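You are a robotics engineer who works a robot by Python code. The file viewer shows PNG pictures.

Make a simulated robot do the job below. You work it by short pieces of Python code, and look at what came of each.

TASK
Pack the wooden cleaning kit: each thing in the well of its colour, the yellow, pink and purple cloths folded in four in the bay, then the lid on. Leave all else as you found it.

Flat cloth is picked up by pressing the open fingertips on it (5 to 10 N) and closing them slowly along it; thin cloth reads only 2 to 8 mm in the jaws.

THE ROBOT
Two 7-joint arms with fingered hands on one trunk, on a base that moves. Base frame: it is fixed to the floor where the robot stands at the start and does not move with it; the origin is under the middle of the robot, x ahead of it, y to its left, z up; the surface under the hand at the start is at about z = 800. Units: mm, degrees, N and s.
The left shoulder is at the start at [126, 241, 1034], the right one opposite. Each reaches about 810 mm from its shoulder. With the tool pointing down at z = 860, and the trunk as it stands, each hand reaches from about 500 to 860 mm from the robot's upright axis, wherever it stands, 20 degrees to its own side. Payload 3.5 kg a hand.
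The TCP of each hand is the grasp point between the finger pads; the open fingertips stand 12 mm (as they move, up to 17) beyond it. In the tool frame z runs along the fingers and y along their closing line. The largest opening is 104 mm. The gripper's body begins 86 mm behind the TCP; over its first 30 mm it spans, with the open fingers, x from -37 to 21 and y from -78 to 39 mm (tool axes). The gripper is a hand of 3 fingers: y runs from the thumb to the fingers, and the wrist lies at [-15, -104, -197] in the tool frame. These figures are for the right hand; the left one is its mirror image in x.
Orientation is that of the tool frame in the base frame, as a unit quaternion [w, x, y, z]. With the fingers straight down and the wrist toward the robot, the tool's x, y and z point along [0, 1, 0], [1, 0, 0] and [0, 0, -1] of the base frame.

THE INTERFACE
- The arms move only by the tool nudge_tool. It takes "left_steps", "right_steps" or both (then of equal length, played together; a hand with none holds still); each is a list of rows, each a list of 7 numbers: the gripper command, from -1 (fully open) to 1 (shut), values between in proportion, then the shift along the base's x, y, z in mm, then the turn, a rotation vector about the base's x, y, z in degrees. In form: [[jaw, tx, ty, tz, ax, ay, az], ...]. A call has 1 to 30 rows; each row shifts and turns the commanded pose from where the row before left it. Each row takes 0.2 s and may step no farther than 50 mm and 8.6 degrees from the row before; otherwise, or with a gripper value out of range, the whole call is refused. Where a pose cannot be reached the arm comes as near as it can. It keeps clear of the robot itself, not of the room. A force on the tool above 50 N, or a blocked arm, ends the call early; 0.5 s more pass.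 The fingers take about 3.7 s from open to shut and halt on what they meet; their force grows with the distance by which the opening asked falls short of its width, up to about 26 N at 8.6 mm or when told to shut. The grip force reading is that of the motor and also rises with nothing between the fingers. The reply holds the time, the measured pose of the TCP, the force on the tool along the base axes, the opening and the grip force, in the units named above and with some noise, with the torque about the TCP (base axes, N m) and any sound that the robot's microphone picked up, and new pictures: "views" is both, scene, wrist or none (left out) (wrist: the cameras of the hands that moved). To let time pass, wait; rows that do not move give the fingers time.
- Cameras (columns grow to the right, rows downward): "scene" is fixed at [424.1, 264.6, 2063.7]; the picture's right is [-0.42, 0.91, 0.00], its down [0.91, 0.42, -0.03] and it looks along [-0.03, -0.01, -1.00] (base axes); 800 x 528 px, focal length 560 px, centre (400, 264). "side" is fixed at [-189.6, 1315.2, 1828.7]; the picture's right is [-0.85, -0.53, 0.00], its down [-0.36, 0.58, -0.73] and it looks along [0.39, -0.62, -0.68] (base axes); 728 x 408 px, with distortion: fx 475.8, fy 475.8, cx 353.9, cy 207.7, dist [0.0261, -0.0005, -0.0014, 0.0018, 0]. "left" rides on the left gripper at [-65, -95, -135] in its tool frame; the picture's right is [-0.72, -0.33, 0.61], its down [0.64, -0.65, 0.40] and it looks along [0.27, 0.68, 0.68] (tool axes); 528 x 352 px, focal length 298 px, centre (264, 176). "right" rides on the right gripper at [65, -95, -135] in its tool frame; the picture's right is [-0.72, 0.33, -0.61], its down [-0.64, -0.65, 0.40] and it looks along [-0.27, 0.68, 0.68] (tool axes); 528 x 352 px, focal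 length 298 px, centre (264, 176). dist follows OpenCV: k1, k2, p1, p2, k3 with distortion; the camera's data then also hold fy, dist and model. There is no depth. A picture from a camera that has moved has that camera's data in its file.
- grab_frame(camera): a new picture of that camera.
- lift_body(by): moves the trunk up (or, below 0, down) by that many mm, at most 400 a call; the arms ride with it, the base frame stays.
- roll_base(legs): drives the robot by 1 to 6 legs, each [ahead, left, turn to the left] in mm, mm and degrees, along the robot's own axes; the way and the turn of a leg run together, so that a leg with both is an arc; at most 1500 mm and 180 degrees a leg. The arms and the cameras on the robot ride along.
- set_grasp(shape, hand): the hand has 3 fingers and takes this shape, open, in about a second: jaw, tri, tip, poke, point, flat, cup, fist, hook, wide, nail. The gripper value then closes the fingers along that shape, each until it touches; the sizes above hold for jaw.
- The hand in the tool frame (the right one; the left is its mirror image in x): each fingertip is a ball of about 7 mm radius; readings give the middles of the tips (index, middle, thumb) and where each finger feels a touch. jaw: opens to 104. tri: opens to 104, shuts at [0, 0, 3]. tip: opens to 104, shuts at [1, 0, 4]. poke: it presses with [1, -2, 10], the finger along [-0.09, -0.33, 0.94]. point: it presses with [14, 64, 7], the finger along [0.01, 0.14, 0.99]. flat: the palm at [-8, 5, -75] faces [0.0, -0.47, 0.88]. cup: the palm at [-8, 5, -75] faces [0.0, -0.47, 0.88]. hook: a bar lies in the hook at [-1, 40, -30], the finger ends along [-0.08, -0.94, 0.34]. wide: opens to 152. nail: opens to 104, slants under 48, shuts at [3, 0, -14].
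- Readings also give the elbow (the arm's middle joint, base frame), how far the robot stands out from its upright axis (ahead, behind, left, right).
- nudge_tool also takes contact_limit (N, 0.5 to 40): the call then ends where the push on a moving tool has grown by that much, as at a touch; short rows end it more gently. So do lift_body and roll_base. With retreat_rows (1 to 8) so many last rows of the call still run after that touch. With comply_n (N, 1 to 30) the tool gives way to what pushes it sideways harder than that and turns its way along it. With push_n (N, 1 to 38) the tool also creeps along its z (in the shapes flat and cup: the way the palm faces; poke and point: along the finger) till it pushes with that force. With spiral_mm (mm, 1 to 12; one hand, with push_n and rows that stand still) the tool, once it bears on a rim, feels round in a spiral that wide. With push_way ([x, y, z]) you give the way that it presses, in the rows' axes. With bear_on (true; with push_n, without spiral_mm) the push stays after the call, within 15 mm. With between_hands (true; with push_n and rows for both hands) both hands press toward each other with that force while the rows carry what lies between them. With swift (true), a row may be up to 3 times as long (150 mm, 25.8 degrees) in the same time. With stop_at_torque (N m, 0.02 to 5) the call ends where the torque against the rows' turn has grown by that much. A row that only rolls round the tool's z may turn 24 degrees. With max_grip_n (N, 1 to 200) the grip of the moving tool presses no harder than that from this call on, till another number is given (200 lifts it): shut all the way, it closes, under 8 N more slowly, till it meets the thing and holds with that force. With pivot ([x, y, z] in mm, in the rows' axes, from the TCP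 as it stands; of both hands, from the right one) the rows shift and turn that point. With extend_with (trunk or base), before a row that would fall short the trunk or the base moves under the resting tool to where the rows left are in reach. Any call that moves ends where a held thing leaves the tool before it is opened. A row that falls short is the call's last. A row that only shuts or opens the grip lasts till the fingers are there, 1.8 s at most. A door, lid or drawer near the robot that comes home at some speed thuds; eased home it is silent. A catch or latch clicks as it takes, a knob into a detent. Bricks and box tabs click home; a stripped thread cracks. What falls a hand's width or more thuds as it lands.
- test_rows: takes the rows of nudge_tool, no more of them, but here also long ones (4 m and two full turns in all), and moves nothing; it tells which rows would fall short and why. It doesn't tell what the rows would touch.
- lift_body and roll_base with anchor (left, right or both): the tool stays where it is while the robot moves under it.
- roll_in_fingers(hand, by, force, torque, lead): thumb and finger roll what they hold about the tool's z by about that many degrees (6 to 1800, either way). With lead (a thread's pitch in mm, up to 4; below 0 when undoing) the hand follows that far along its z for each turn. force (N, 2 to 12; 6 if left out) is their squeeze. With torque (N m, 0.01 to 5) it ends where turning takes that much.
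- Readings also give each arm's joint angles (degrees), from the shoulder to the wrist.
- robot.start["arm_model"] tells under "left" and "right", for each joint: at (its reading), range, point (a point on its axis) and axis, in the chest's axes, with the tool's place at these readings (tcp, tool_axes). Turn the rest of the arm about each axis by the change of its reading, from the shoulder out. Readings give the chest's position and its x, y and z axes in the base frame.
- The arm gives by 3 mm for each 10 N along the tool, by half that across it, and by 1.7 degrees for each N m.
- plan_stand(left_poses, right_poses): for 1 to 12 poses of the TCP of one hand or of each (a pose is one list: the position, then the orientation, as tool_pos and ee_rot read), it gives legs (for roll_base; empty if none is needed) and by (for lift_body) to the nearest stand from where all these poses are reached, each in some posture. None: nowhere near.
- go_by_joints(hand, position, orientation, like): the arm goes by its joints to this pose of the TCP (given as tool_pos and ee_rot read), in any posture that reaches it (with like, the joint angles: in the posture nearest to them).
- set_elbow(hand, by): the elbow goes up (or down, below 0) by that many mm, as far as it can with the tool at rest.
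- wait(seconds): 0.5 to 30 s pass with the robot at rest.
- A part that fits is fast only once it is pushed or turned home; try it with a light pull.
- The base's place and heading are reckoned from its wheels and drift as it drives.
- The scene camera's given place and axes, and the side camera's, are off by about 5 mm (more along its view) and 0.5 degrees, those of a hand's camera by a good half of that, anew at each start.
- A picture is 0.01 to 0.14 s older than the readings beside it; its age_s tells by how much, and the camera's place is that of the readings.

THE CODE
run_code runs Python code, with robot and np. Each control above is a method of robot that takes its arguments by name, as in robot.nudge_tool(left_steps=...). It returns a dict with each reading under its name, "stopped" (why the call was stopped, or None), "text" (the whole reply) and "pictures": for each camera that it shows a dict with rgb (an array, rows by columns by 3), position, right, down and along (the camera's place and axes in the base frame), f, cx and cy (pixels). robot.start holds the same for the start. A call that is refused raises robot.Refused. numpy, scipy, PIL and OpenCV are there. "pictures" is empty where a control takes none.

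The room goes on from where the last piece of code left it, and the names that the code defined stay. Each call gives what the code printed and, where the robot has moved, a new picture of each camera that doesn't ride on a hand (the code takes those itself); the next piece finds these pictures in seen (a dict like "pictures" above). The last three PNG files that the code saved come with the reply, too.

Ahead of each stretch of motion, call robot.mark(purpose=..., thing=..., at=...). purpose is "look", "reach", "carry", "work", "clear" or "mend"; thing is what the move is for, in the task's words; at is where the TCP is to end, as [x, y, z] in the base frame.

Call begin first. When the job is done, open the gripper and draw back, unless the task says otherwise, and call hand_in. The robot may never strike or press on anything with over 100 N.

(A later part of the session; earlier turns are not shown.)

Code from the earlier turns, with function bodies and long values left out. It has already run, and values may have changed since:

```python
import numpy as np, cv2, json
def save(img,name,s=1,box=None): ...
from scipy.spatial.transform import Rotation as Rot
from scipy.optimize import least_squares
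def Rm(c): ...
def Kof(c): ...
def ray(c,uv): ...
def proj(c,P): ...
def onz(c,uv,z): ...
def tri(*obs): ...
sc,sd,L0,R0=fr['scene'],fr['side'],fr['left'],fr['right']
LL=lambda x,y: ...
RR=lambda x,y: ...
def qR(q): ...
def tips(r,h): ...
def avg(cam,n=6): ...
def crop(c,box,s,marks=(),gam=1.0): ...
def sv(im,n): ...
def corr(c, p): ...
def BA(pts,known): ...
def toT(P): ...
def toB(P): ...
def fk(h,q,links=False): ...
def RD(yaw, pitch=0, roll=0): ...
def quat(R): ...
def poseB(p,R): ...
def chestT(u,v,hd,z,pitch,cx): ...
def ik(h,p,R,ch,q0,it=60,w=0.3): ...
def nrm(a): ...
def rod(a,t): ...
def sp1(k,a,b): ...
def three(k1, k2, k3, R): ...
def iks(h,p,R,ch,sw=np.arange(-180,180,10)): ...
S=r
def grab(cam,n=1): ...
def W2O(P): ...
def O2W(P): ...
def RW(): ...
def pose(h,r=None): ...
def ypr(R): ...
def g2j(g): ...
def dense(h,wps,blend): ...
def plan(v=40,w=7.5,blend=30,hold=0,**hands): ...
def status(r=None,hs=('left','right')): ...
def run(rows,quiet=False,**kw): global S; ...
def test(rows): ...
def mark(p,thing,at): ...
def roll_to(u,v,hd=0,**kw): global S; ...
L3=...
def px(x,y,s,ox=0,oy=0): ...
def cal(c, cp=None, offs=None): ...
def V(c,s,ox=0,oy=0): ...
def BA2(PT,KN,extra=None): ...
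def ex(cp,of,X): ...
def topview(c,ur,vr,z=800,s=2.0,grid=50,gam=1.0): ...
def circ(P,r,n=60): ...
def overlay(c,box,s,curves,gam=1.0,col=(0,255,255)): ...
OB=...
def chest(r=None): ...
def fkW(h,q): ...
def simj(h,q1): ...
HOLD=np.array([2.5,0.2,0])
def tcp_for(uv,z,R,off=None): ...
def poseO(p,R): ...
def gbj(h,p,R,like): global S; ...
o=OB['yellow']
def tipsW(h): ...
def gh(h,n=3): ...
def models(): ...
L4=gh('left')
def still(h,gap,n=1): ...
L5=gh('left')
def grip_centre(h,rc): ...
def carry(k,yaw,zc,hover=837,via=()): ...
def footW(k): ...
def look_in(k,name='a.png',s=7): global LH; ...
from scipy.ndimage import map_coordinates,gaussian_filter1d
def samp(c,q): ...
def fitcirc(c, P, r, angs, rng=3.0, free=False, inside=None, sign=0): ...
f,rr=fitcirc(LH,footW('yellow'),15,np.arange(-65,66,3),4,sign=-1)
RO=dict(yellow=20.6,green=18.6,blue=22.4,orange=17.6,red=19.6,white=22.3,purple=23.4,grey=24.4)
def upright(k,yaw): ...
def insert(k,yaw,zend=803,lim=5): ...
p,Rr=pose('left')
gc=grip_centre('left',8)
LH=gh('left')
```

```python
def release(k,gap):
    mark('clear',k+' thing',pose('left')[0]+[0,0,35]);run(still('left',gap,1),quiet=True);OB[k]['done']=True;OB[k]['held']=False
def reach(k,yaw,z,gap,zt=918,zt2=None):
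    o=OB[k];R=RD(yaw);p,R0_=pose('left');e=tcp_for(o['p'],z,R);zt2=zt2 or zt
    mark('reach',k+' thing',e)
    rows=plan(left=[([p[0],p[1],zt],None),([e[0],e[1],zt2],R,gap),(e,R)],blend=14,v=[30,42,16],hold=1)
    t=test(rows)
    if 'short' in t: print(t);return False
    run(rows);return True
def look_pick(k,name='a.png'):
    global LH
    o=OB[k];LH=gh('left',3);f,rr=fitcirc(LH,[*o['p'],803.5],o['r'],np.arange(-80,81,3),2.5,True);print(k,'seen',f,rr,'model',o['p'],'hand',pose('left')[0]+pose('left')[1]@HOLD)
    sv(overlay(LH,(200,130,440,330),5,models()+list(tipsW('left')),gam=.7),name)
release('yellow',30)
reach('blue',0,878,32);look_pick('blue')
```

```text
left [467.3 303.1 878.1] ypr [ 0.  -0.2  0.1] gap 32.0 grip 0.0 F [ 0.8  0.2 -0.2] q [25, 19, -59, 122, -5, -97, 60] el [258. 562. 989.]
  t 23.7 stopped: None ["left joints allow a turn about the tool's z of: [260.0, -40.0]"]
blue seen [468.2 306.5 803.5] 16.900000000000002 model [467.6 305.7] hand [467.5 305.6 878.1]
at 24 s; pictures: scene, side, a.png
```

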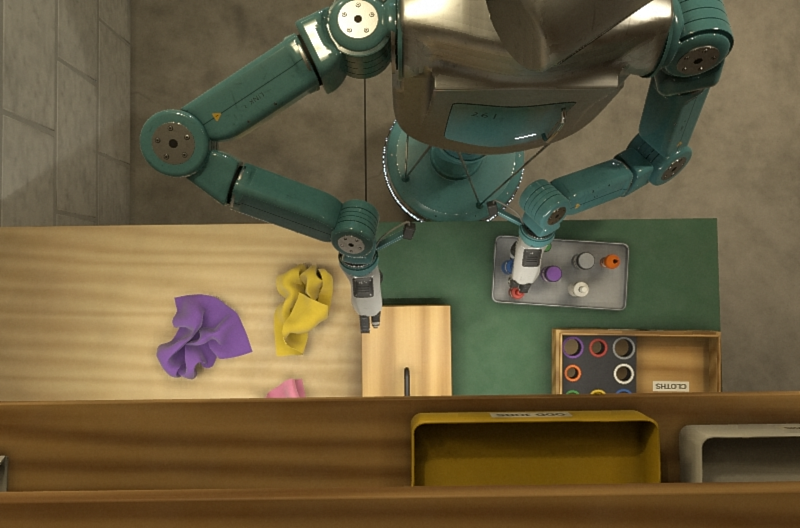

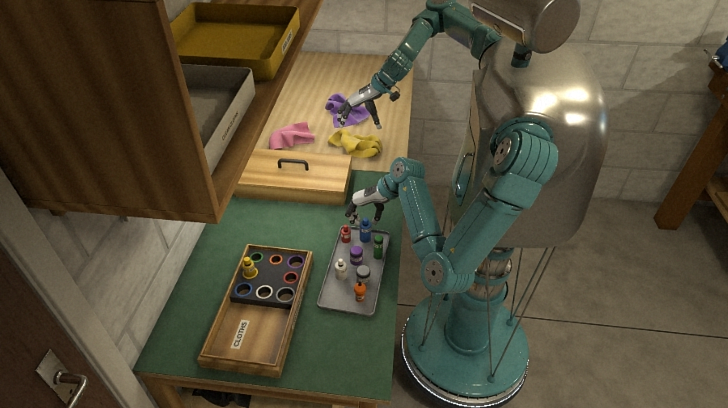

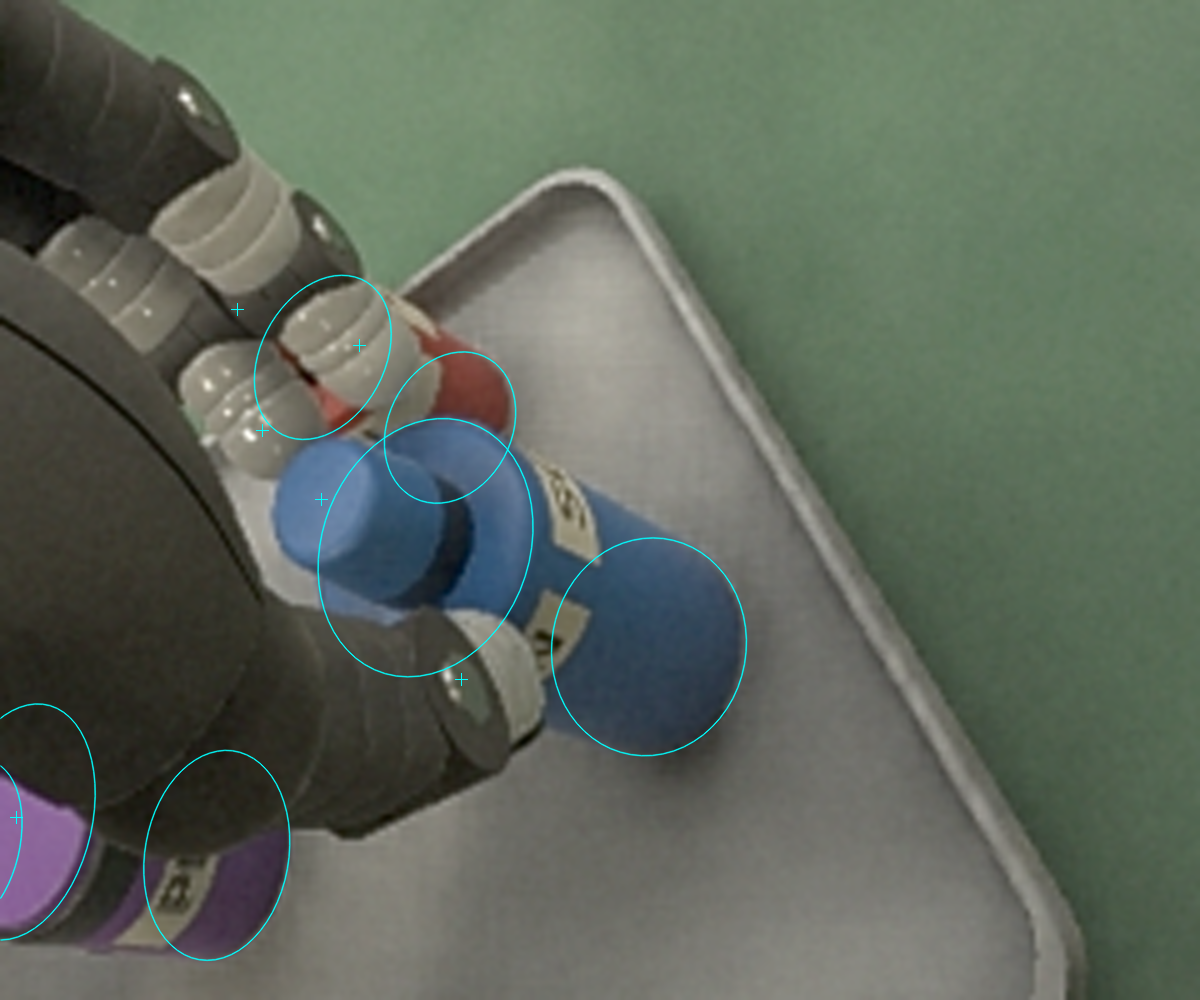

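```python
def grip(k,rc,force=18):
    global LH
    o=OB[k];run(still('left',0,1),max_grip_n=force);o['held']=True
    p,R=pose('left');LH=gh('left',3);gc=grip_centre('left',rc)
    f0=p+R@[gc[0],gc[1],p[2]-803.5]
    f,_=fitcirc(LH,f0,o['r'],np.arange(-75,76,3),5);o['foot']=R.T@(f-p);o['g']=np.array([gc[0],gc[1],3.3]);print('foot',o['foot'],'grip',gc)
    o['gim']=overlay(LH,(230,170,380,300),5,[circ(f,o['r'])],gam=.7)
def refine(k,name='a.png'):
    global LH
    o=OB[k];LH=gh('left',4);p,R=pose('left')
    w,_=fitcirc(LH,[*o['w'],827.8],RO[k],np.arange(-110,111,3),2.5,sign=-1)
    f,_=fitcirc(LH,footW(k),o['r'],np.arange(-65,66,3),2.5,sign=-1)
    print('well',o['w'],'->',w,' foot',footW(k),'->',f);o['wn']=w[:2];o['fn']=R.T@(f-p)
    sv(np.hstack([o['gim'],overlay(LH,(230,170,380,300),5,[circ(f,o['r']),circ(w,RO[k])],gam=.7)]),name)
def accept(k):
    o=OB[k];o['w']=o['wn'];o['foot']=o['fn'];gc=grip_centre('left',8);o['g']=np.array([gc[0],gc[1],3.3])
def carry(k,yaw,zc,hover=837,via=()):
    o=OB[k];R=upright(k,yaw);p,R0_=pose('left');e=tcp_for(o['w'],hover,R,o['foot'])
    mark('carry',k+' thing to its well',e-[0,0,hover-805])
    zt=zc+o['foot'][2]
    wps=[([p[0],p[1],zt],None)] if not via else [(x,None) for x in via]
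    rows=plan(left=wps+[([e[0],e[1],zt],R),(e,R)],blend=14,v=[26]*len(wps)+[40,18],hold=1)
    t=test(rows)
    if 'short' in t: print(t);return
    run(rows)
grip('blue',8.5);carry('blue',5,874);refine('blue')
```

```text
left [467.3 303.1 878.2] ypr [ 0.  -0.2  0.1] gap 11.5 grip 12.5 F [ 0.4 -0.2  0.9] q [25, 19, -59, 122, -5, -97, 60] el [258. 562. 989.]
  t 25.4 stopped: None ['left_mean force: [0.61, 0.49, 0.37]', 'left_touch: [[-1.6, 6.7, 3.7], [9.1, 8.2, 4.1], [1.2, -8.3, 2.2]]', 'right_mean force: [-0.18, 0.11, 0.08]', "left joints allow a turn about the tool's z of: [260.0, -40.0]"]
foot [ 3.1 -0.6 74.7] grip [ 4.5 -0.5 13.4]
left [762.7 542.2 911.8] ypr [4.7 0.2 1. ] gap 5.4 grip 12.2 F [ 0.   0.8 -0.8] q [56, 22, -33, 56, 27, -61, 19] el [ 380.  587. 1101.]
  t 29.2 stopped: None ['left_touch: [[-0.6, 1.7, 4.0], [9.1, 8.5, 4.9], [1.9, -5.4, 4.0]]', "left joints allow a turn about the tool's z of: [40.0, -50.0]"]
well [761.3 547.2] -> [761.2 547.4 827.8]  foot [762.  546.6 837.2] -> [759.5 544.1 837.2]
at 29 s; pictures: scene, side, a.png
```

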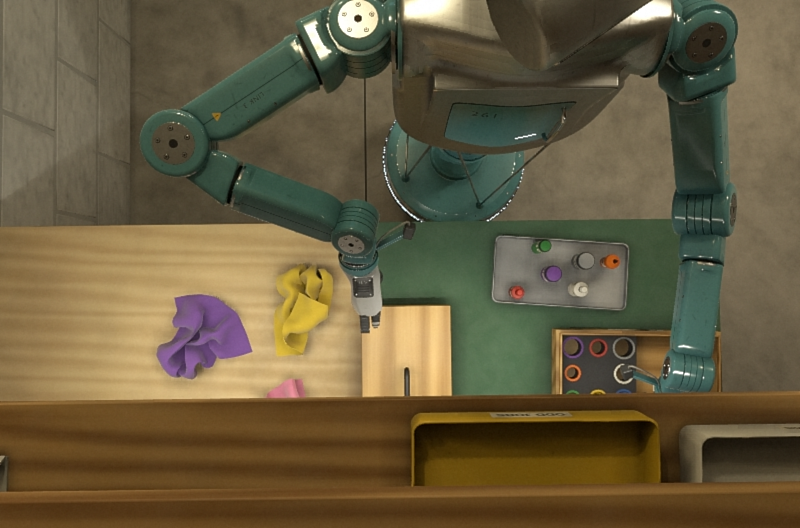

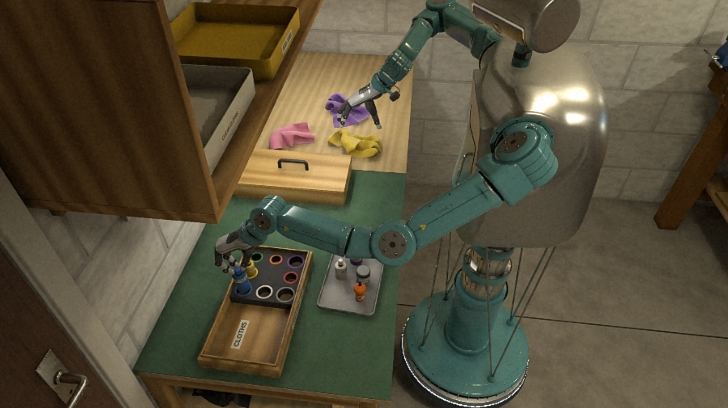

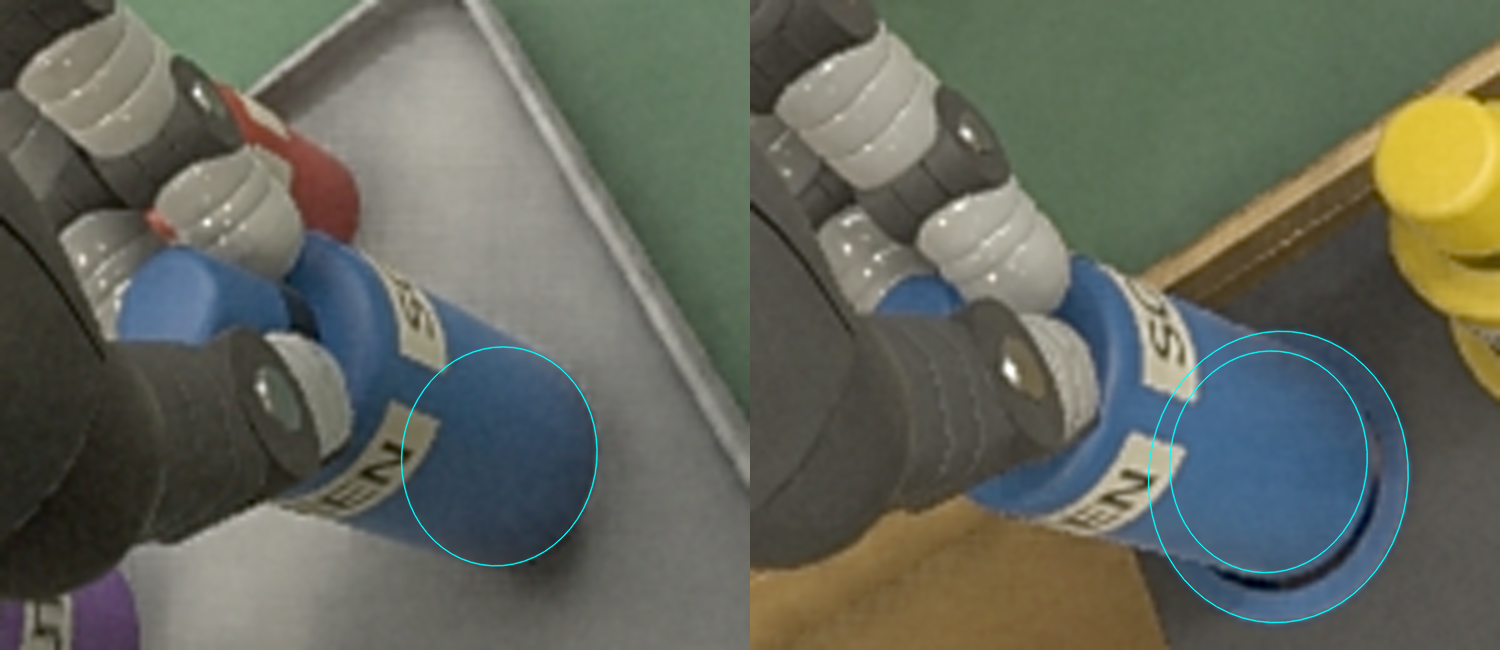

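```python
LH=gh('left',3);status(S,['left']);print(S['left_fingertips'])
sv(crop(LH,(240,200,380,310),10,gam=.6),'a.png')
```

```text
left [762.7 542.2 911.8] ypr [4.7 0.2 1. ] gap 5.4 grip 12.2 F [ 0.   0.8 -0.8] q [56, 22, -33, 56, 27, -61, 19] el [ 380.  587. 1101.]
  t 29.2 stopped: None ['left_touch: [[-0.6, 1.7, 4.0], [9.1, 8.5, 4.9], [1.9, -5.4, 4.0]]', "left joints allow a turn about the tool's z of: [40.0, -50.0]"]
[[-5.9, 2.0, 1.6], [10.0, 13.0, 4.6], [-0.9, -11.1, 3.0]]
at 29 s; pictures: a.png
```

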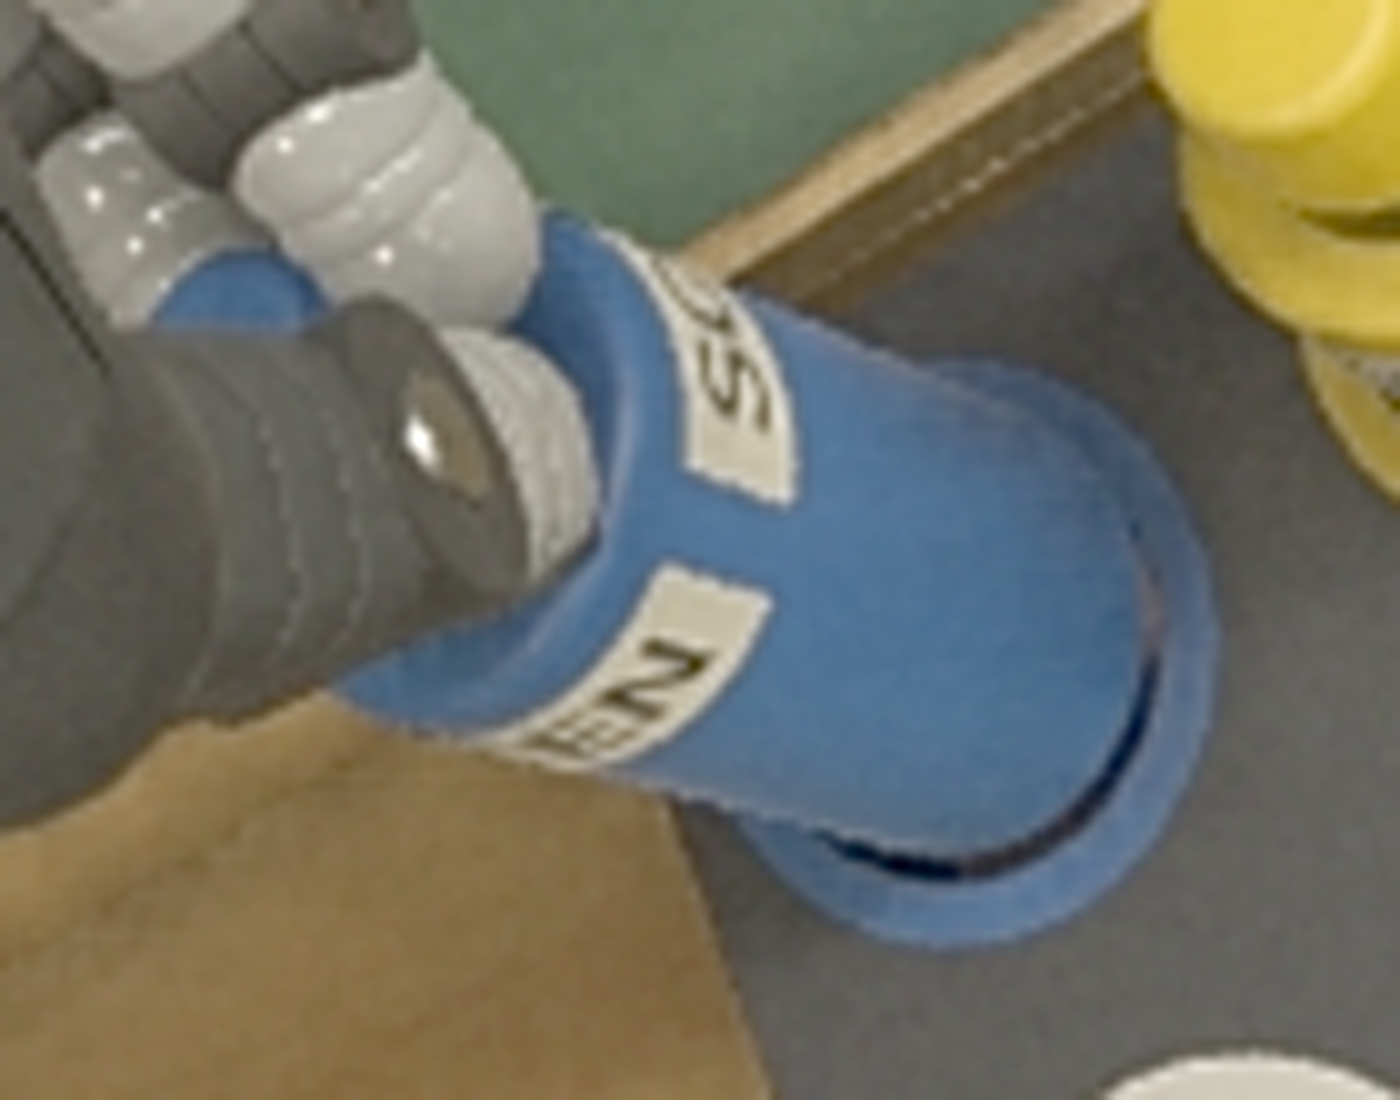

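```python
def fitcyl(k,c,foot_px,side_px,sh_px=(),rc=8):
    o=OB[k];p,R=pose('left');cc=cal(c);C0=R.T@(cc['position']-p);gc=grip_centre('left',rc);g0=np.array([gc[0],gc[1],3.3]);L=np.linalg.norm(o['foot']-o['g'])
    rf=ray(cc,foot_px)@R;rs=ray(cc,side_px)@R
    def res(x):
        f=x[:3];g=np.r_[x[3:5],3.3];ax=nrm(f-g)
        t=((f-C0)@ax)/(rf@ax);r1=np.linalg.norm(C0+rf*t[:,None]-f,axis=1)-o['r']
        n=np.cross(rs,ax);n/=np.linalg.norm(n,axis=1)[:,None];r2=np.abs(n@(f-C0))-o['r']
        return np.r_[r1/.3,r2/.3,(g-g0)[:2]/.8,(np.linalg.norm(f-g)-L)/1.]
    s=least_squares(res,np.r_[o['foot'],g0[:2]]);print('g0',gc,'fit',s.x,s.fun)
    return s.x[:3],np.r_[s.x[3:5],3.3]
P10=lambda l:np.array([px(x,y,10,240,200) for x,y in l])
f,g=fitcyl('blue',LH,P10([(1040,430),(1110,510),(1140,620),(1125,720),(1075,800),(1000,845),(930,855)]),P10([(760,292),(850,335),(930,378),(620,778),(720,805),(820,830),(420,730)]))
p,R=pose('left');print(p+R@f,p+R@g,OB['blue']['wn'])
```

```text
g0 [ 7.5 -0.4 13.6] fit [-0.3 -5.1 73.4  6.9 -1. ] [-0.4 -1.4 -0.4  0.5  0.7 -0.3 -0.1  2.6  1.9  0.2  0.6  0.6  0.3  1.6 -0.8 -0.8 -0.8]
[757.8 542.8 838.4] [761.2 549.  908.6] [761.2 547.4]
at 29 s; pictures: none, as the robot has not moved
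```

```python
o=OB['blue'];o['foot']=f+[0.1,0.2,0];o['g']=g;o['w']=o['wn']
insert('blue',5,zend=803.5)
LH=gh('left');sv(overlay(LH,(180,100,528,352),3,models(),gam=.7),'a.png')
```

```text
left [762.9 540.2 882.1] ypr [5.1 3.3 5.6] gap 6.1 grip 15.2 F [-0.4  1.1  0.7] q [54, 21, -36, 55, 19, -56, 24] el [ 374.  578. 1087.]
  t 31.8 stopped: stopped in row 10 (left hand): the force on the tool changed by as much as was asked; the commanded pose now lies on the row's line, as far along as the tool got ['left_touch: [[-1.1, 1.8, 3.3], [8.0, 8.7, 4.9], [1.4, -5.6, 3.0]]', "left joints allow a turn about the tool's z of: [40.0, -50.0]", "stopped in row 10 (left hand): the force on the tool changed by as much as was asked; the commanded pose now lies on the row's line, as far along as the tool got"]
foot [761.6 547.1 808.9] well [761.2 547.4]
at 32 s; pictures: scene, side, a.png
```

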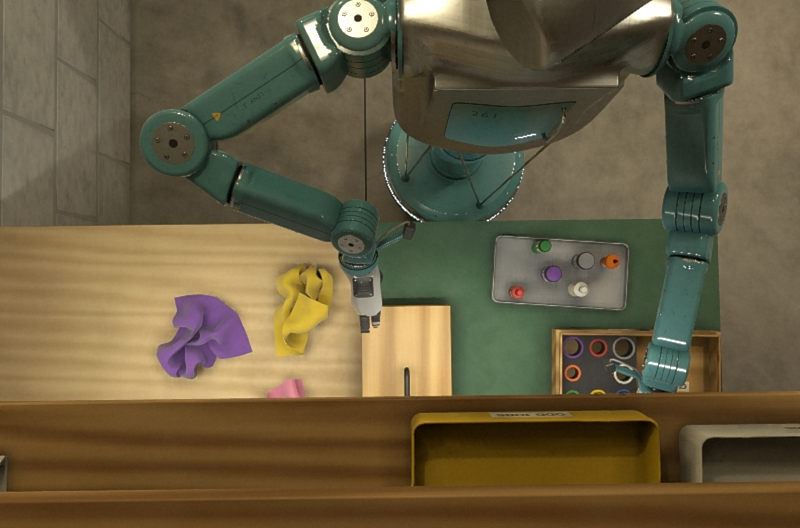

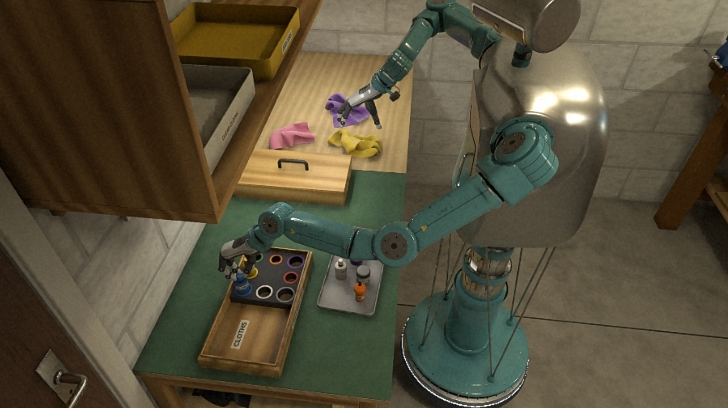

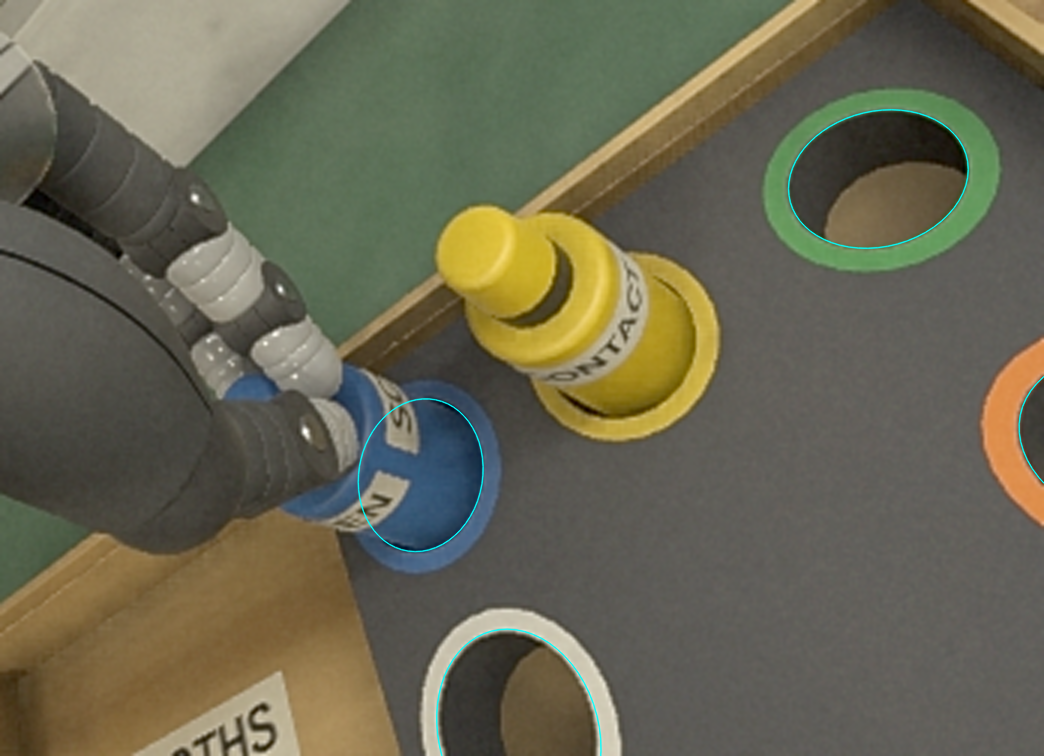

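```python
OB['green']['r']=12.9
release('blue',34)
reach('green',15,873,42,zt=920,zt2=905);look_pick('green')
```

```text
left [425.5 367.1 873.6] ypr [15.  -0.1  0.3] gap 41.8 grip 0.1 F [0.6 0.5 0.4] q [12, 23, -53, 131, -16, -104, 66] el [194. 585. 977.]
  t 36.4 stopped: None ["left joints allow a turn about the tool's z of: [290.0, -30.0]"]
green seen [424.9 369.4 803.5] 12.200000000000001 model [425.5 369.8] hand [425.1 369.5 873.6]
at 36 s; pictures: scene, side, a.png
```

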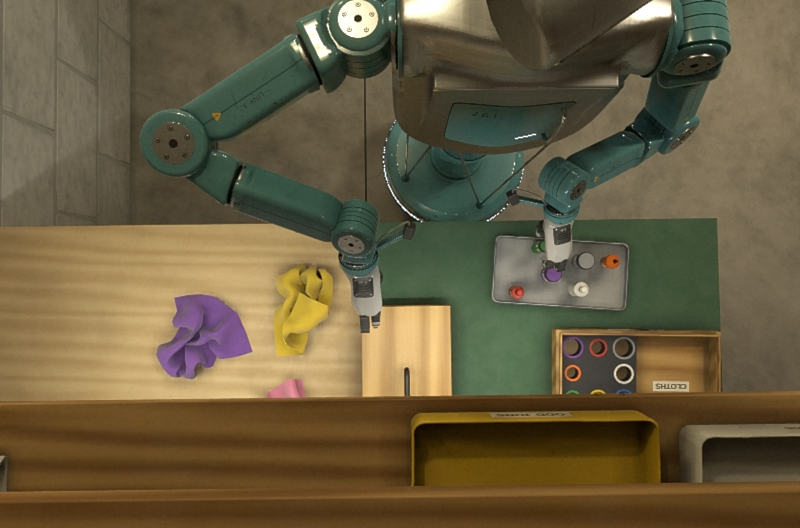

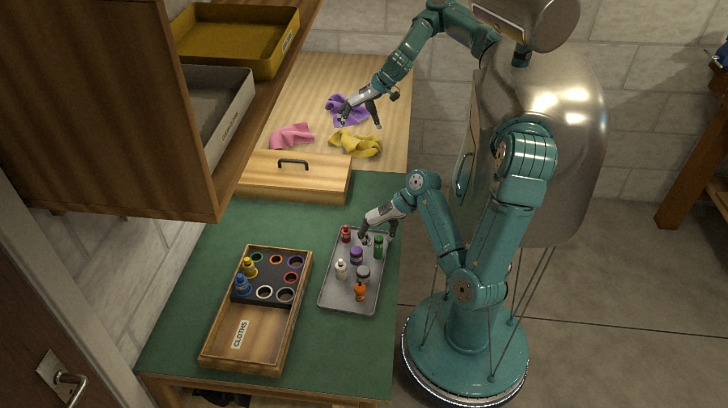

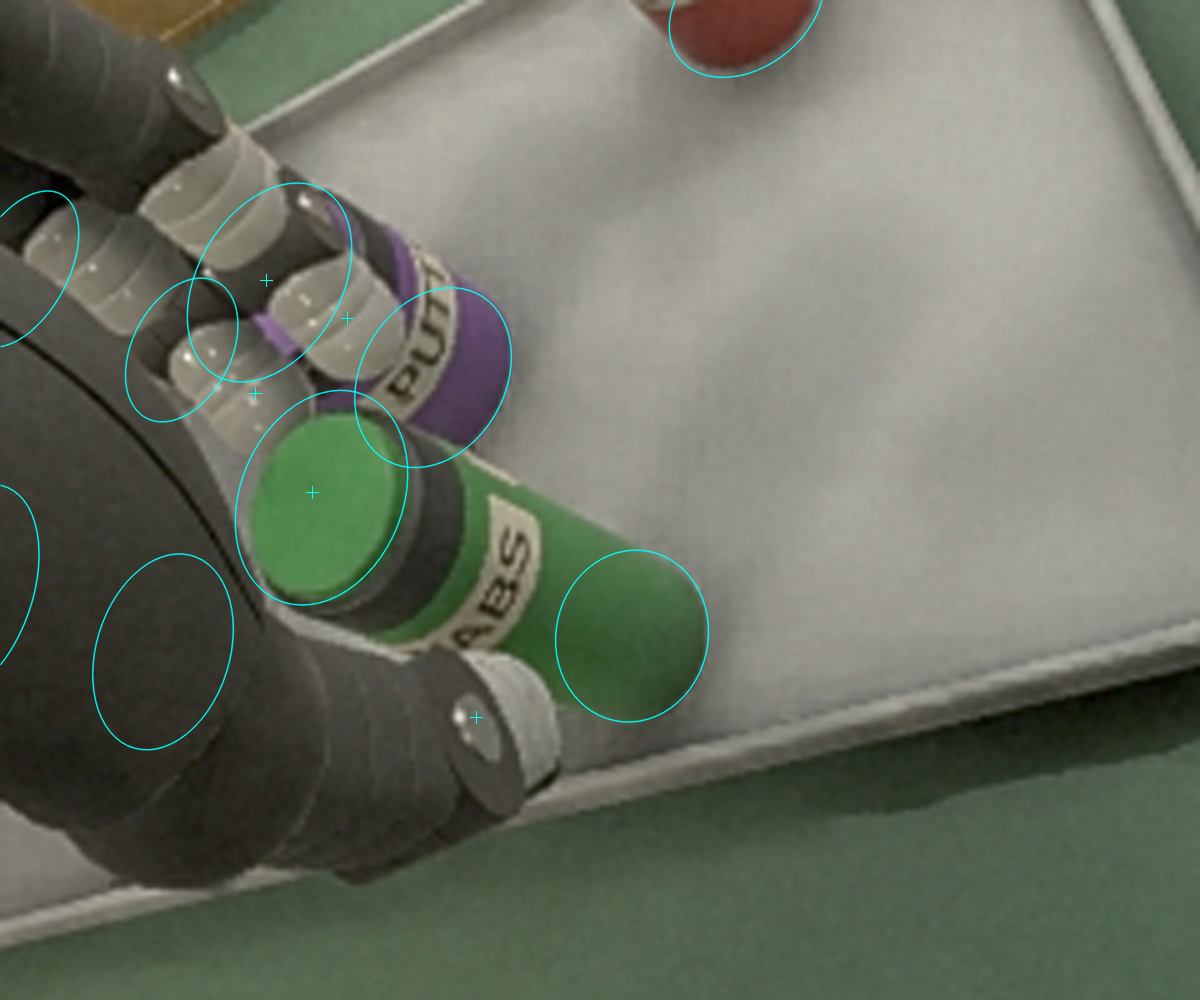

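```python
OB['green']['r']=12.7
grip('green',12.7,12);carry('green',5,860,via=[[427,367,902],[445,363,931]]);refine('green');print(S['left_fingertips'])
```

```text
left [425.7 367.4 873.3] ypr [15.  -0.1  0.3] gap 18.0 grip 8.6 F [0.6 0.7 1.3] q [12, 23, -53, 131, -16, -104, 65] el [194. 585. 977.]
  t 38.3 stopped: None ['left_mean force: [0.25, 0.88, 0.61]', 'left_touch: [[-3.0, 9.0, 3.8], [8.7, 9.1, 4.1], [1.2, -13.5, 2.8]]', 'right_mean force: [-0.6, 0.26, 0.66]', "left joints allow a turn about the tool's z of: [290.0, -30.0]"]
foot [ 2.6 -0.6 69.8] grip [ 2.6 -1.8 18.4]
left [761.  432.7 907.2] ypr [ 5.2 -1.2 -0.2] gap 17.6 grip 7.7 F [-0.5  0.6 -0.3] q [57, 10, -34, 54, 16, -66, 28] el [ 393.  524. 1094.]
  t 41.2 stopped: None ['left_touch: [[-3.8, 9.7, 4.0], [8.7, 10.1, 3.2], [0.8, -13.7, 3.3]]', "left joints allow a turn about the tool's z of: [50.0, -40.0]"]
well [758.4 435.2] -> [758.4 435.4 827.8]  foot [758.7 435.  837.4] -> [759.  433.7 837.4]
[[-6.2, 14.4, 4.5], [11.1, 14.6, 4.3], [-0.5, -19.9, 2.4]]
at 41 s; pictures: scene, side, a.png
```

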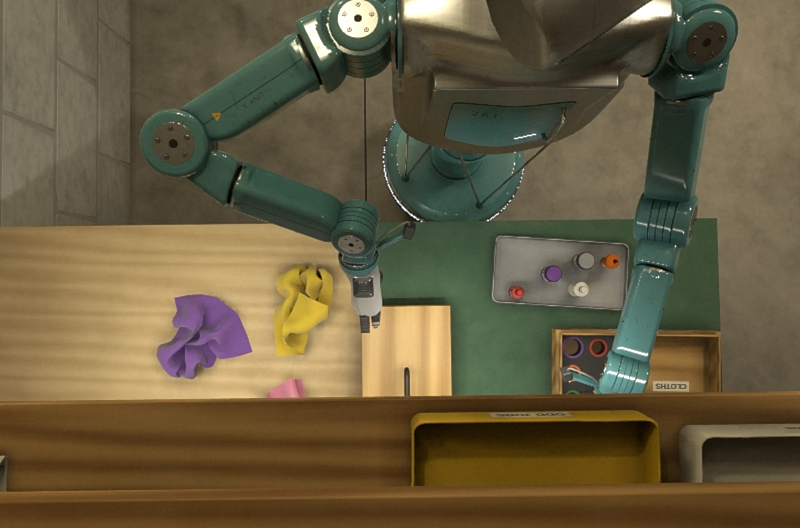

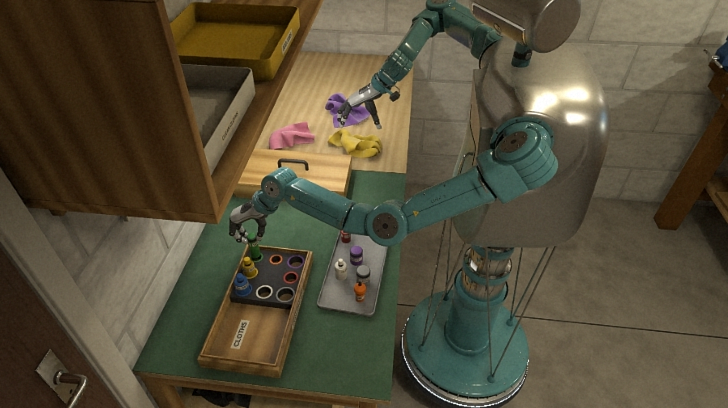

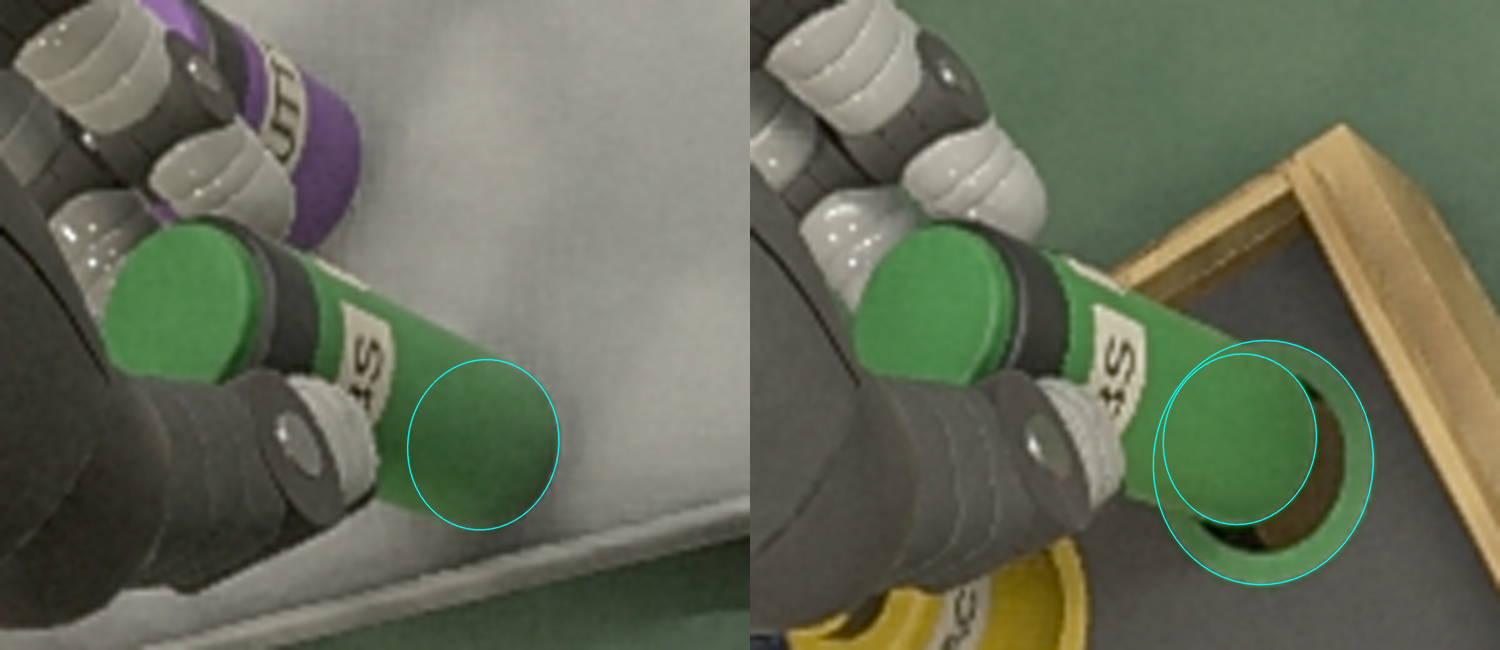

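```python
accept('green');insert('green',5,zend=803.5)
print(tri((cal(sc),px(926,291,7,480,220)),(cal(sd),px(1080,533,6,180,200))))
cc=cal(L3);pp=[px(x,y,6,290,180) for x,y in[(360,960),(380,900),(420,865),(470,852),(530,868),(580,910),(612,965),(622,1015)]]
rs=ray(cc,pp);s=least_squares(lambda x:np.linalg.norm(np.cross(rs,np.r_[OB['orange']['p'],x[0]]-cc['position']),axis=1)-x[1],[847,16]);print(s.x,s.fun)
LH=gh('left');sv(overlay(LH,(180,100,528,352),3,models(),gam=.7),'a.png')
```

```text
left [760.8 432.6 874.9] ypr [ 4.9 -0.8  1. ] gap 18.4 grip 12.2 F [0.2 0.8 3.7] q [56, 8, -35, 49, 14, -60, 28] el [ 392.  514. 1090.]
  t 43.5 stopped: None ['left_touch: [[-3.6, 10.9, 4.3], [8.7, 10.1, 4.2], [0.9, -14.7, 3.3]]', "left joints allow a turn about the tool's z of: [40.0, -40.0]"]
foot [759.2 435.  805.1] well [758.4 435.4]
(array([459. , 522.8, 846.8]), [array([-0. , -0.3]), array([-0.2, -0. ])])
[841.2  16.2] [ 0.4  0.  -0.3 -0.2 -0.3 -0.2  0.1  0.5]
at 43 s; pictures: scene, side, a.png
```

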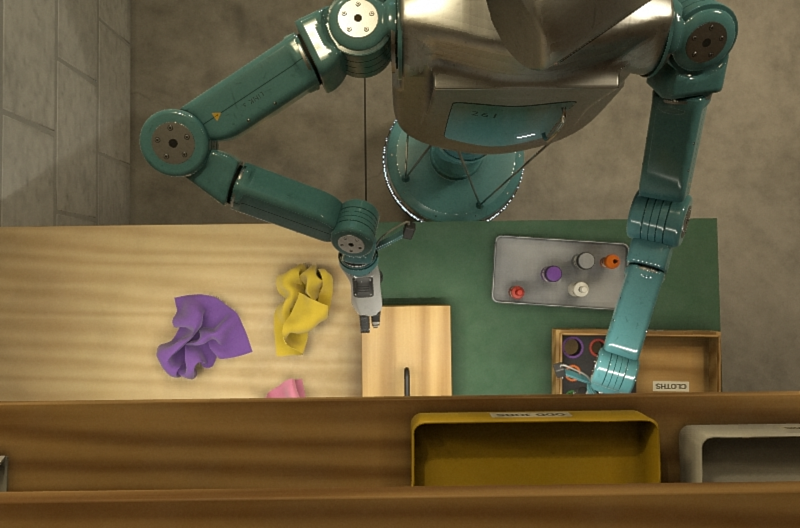

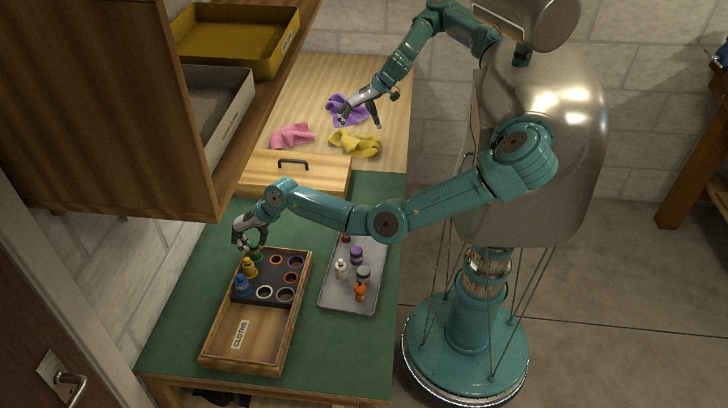

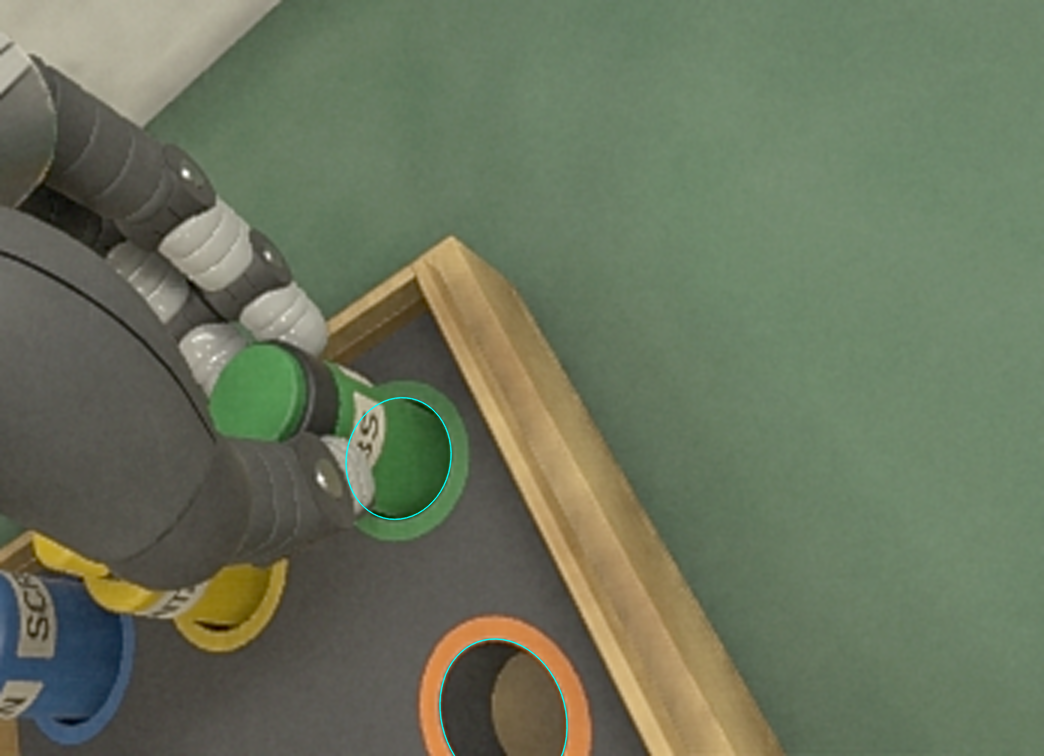

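```python
o=OB['orange'];o['p']=np.array([459.4,522.9]);o['r']=11.9
release('green',42)
reach('orange',0,848.5,48,zt=912,zt2=897);look_pick('orange')
sv(crop(LH,(230,190,380,310),8,gam=.6),'b.png')
```

```text
left [459.2 521.3 848.6] ypr [ 0.  -0.1  0.2] gap 47.5 grip 0.1 F [ 0.9 -0.2  0.1] q [-5, 48, -21, 128, 13, -67, 45] el [ 132.  705. 1048.]
  t 47.7 stopped: None ["left joints allow a turn about the tool's z of: [240.0, -90.0]"]
orange seen [459.4 522.3 803.5] 11.600000000000001 model [459.4 522.9] hand [459.4 523.8 848.6]
at 48 s; pictures: scene, side, a.png, b.png
```

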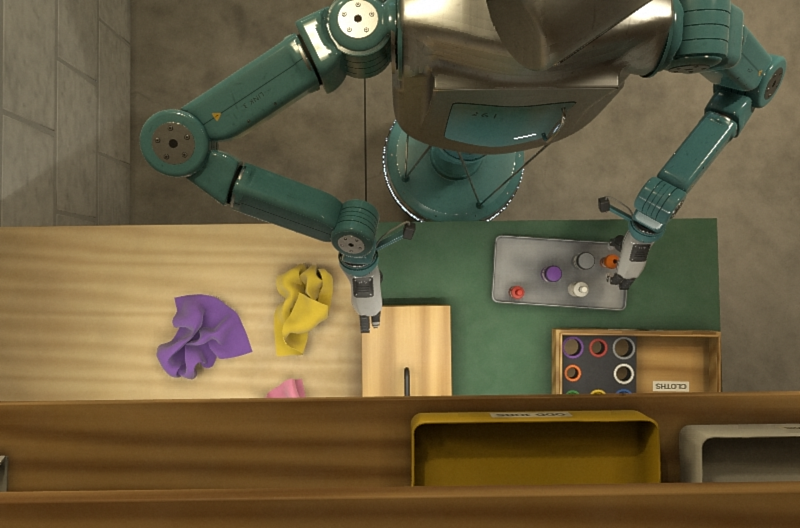

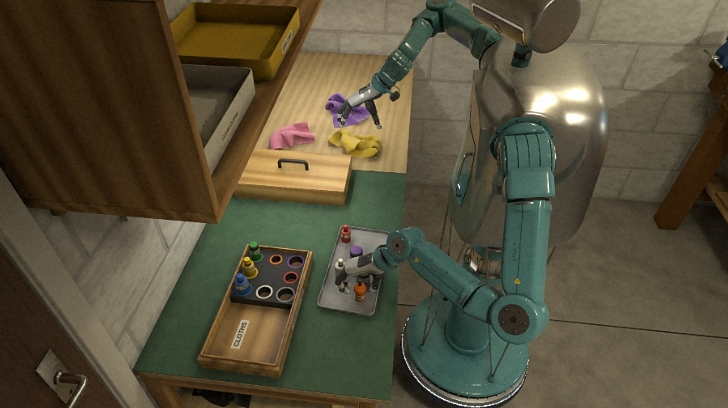

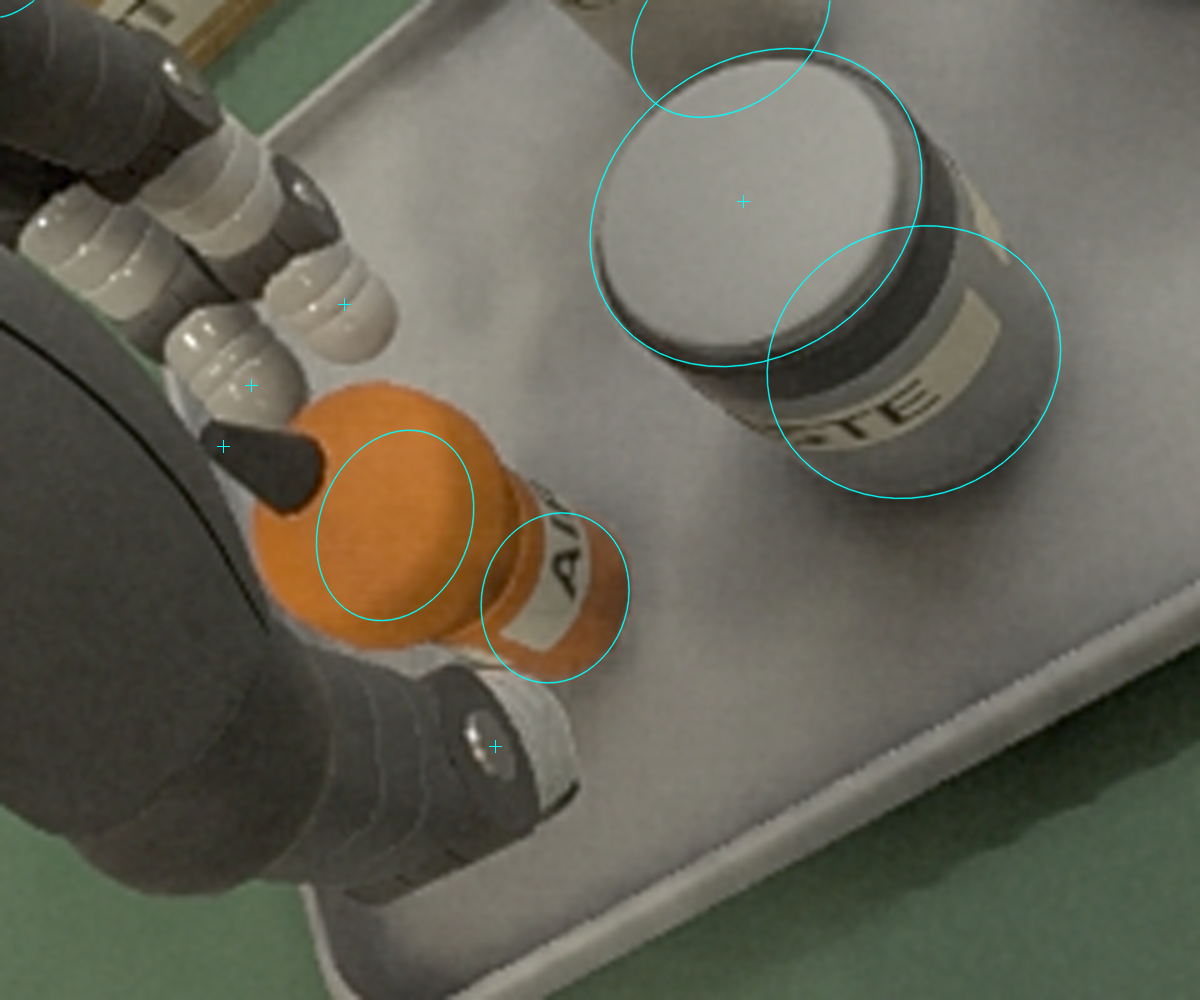

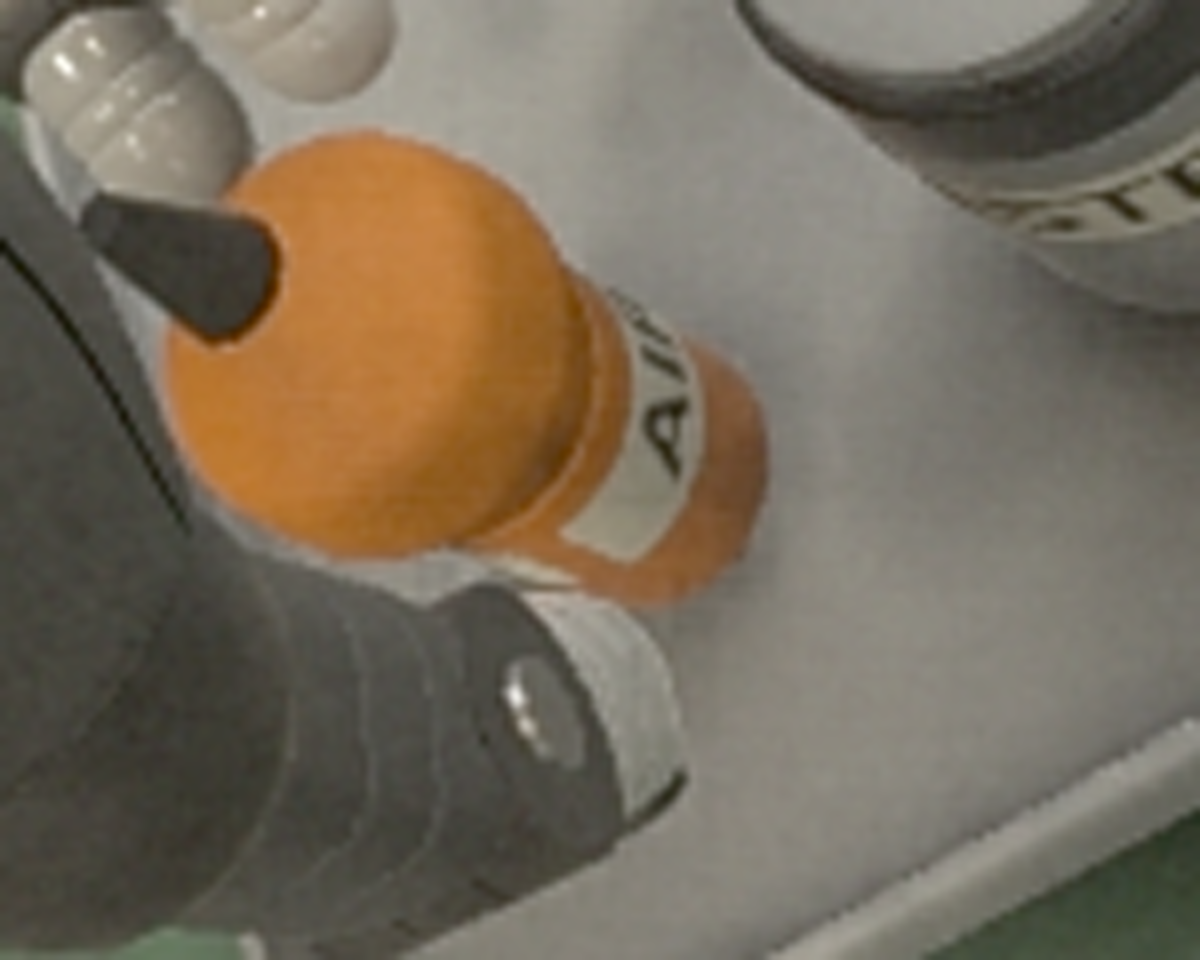

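```python
o['r']=11.8
grip('orange',16,11);carry('orange',36,856,via=[[463,521,880],[480,520,902]]);refine('orange');print(S['left_fingertips'])
```

```text
left [459.3 521.3 848.9] ypr [ 0.  -0.1  0.2] gap 25.6 grip 10.9 F [0.9 0.  0.5] q [-5, 48, -21, 128, 13, -67, 45] el [ 132.  705. 1048.]
  t 49.6 stopped: None ['left_mean force: [0.75, 0.16, 0.34]', 'left_touch: [[-3.4, 15.5, 4.5], [8.8, 13.6, 3.3], [-0.9, -16.0, 4.3]]', 'right_mean force: [-0.29, 0.27, -0.02]', "left joints allow a turn about the tool's z of: [240.0, -90.0]"]
foot [ 1.2  0.1 45.4] grip [ 2.  -0.2 20.8]
left [703.5 435.2 882.7] ypr [35.9 -0.3  1. ] gap 25.6 grip 11.1 F [0.6 0.2 0.7] q [47, 6, -34, 68, -6, -85, 62] el [ 362.  506. 1052.]
  t 52.3 stopped: None ['left_touch: [[-4.6, 13.9, 4.5], [9.2, 13.3, 3.9], [-1.6, -15.5, 3.9]]', "left joints allow a turn about the tool's z of: [110.0, -40.0]"]
well [702.3 436.7] -> [701.7 436.9 827.8]  foot [702.3 436.7 837.3] -> [701.7 436.7 837.3]
[[-6.3, 18.9, 4.3], [10.9, 18.6, 4.6], [-0.1, -20.9, 2.8]]
at 52 s; pictures: scene, side, a.png
```

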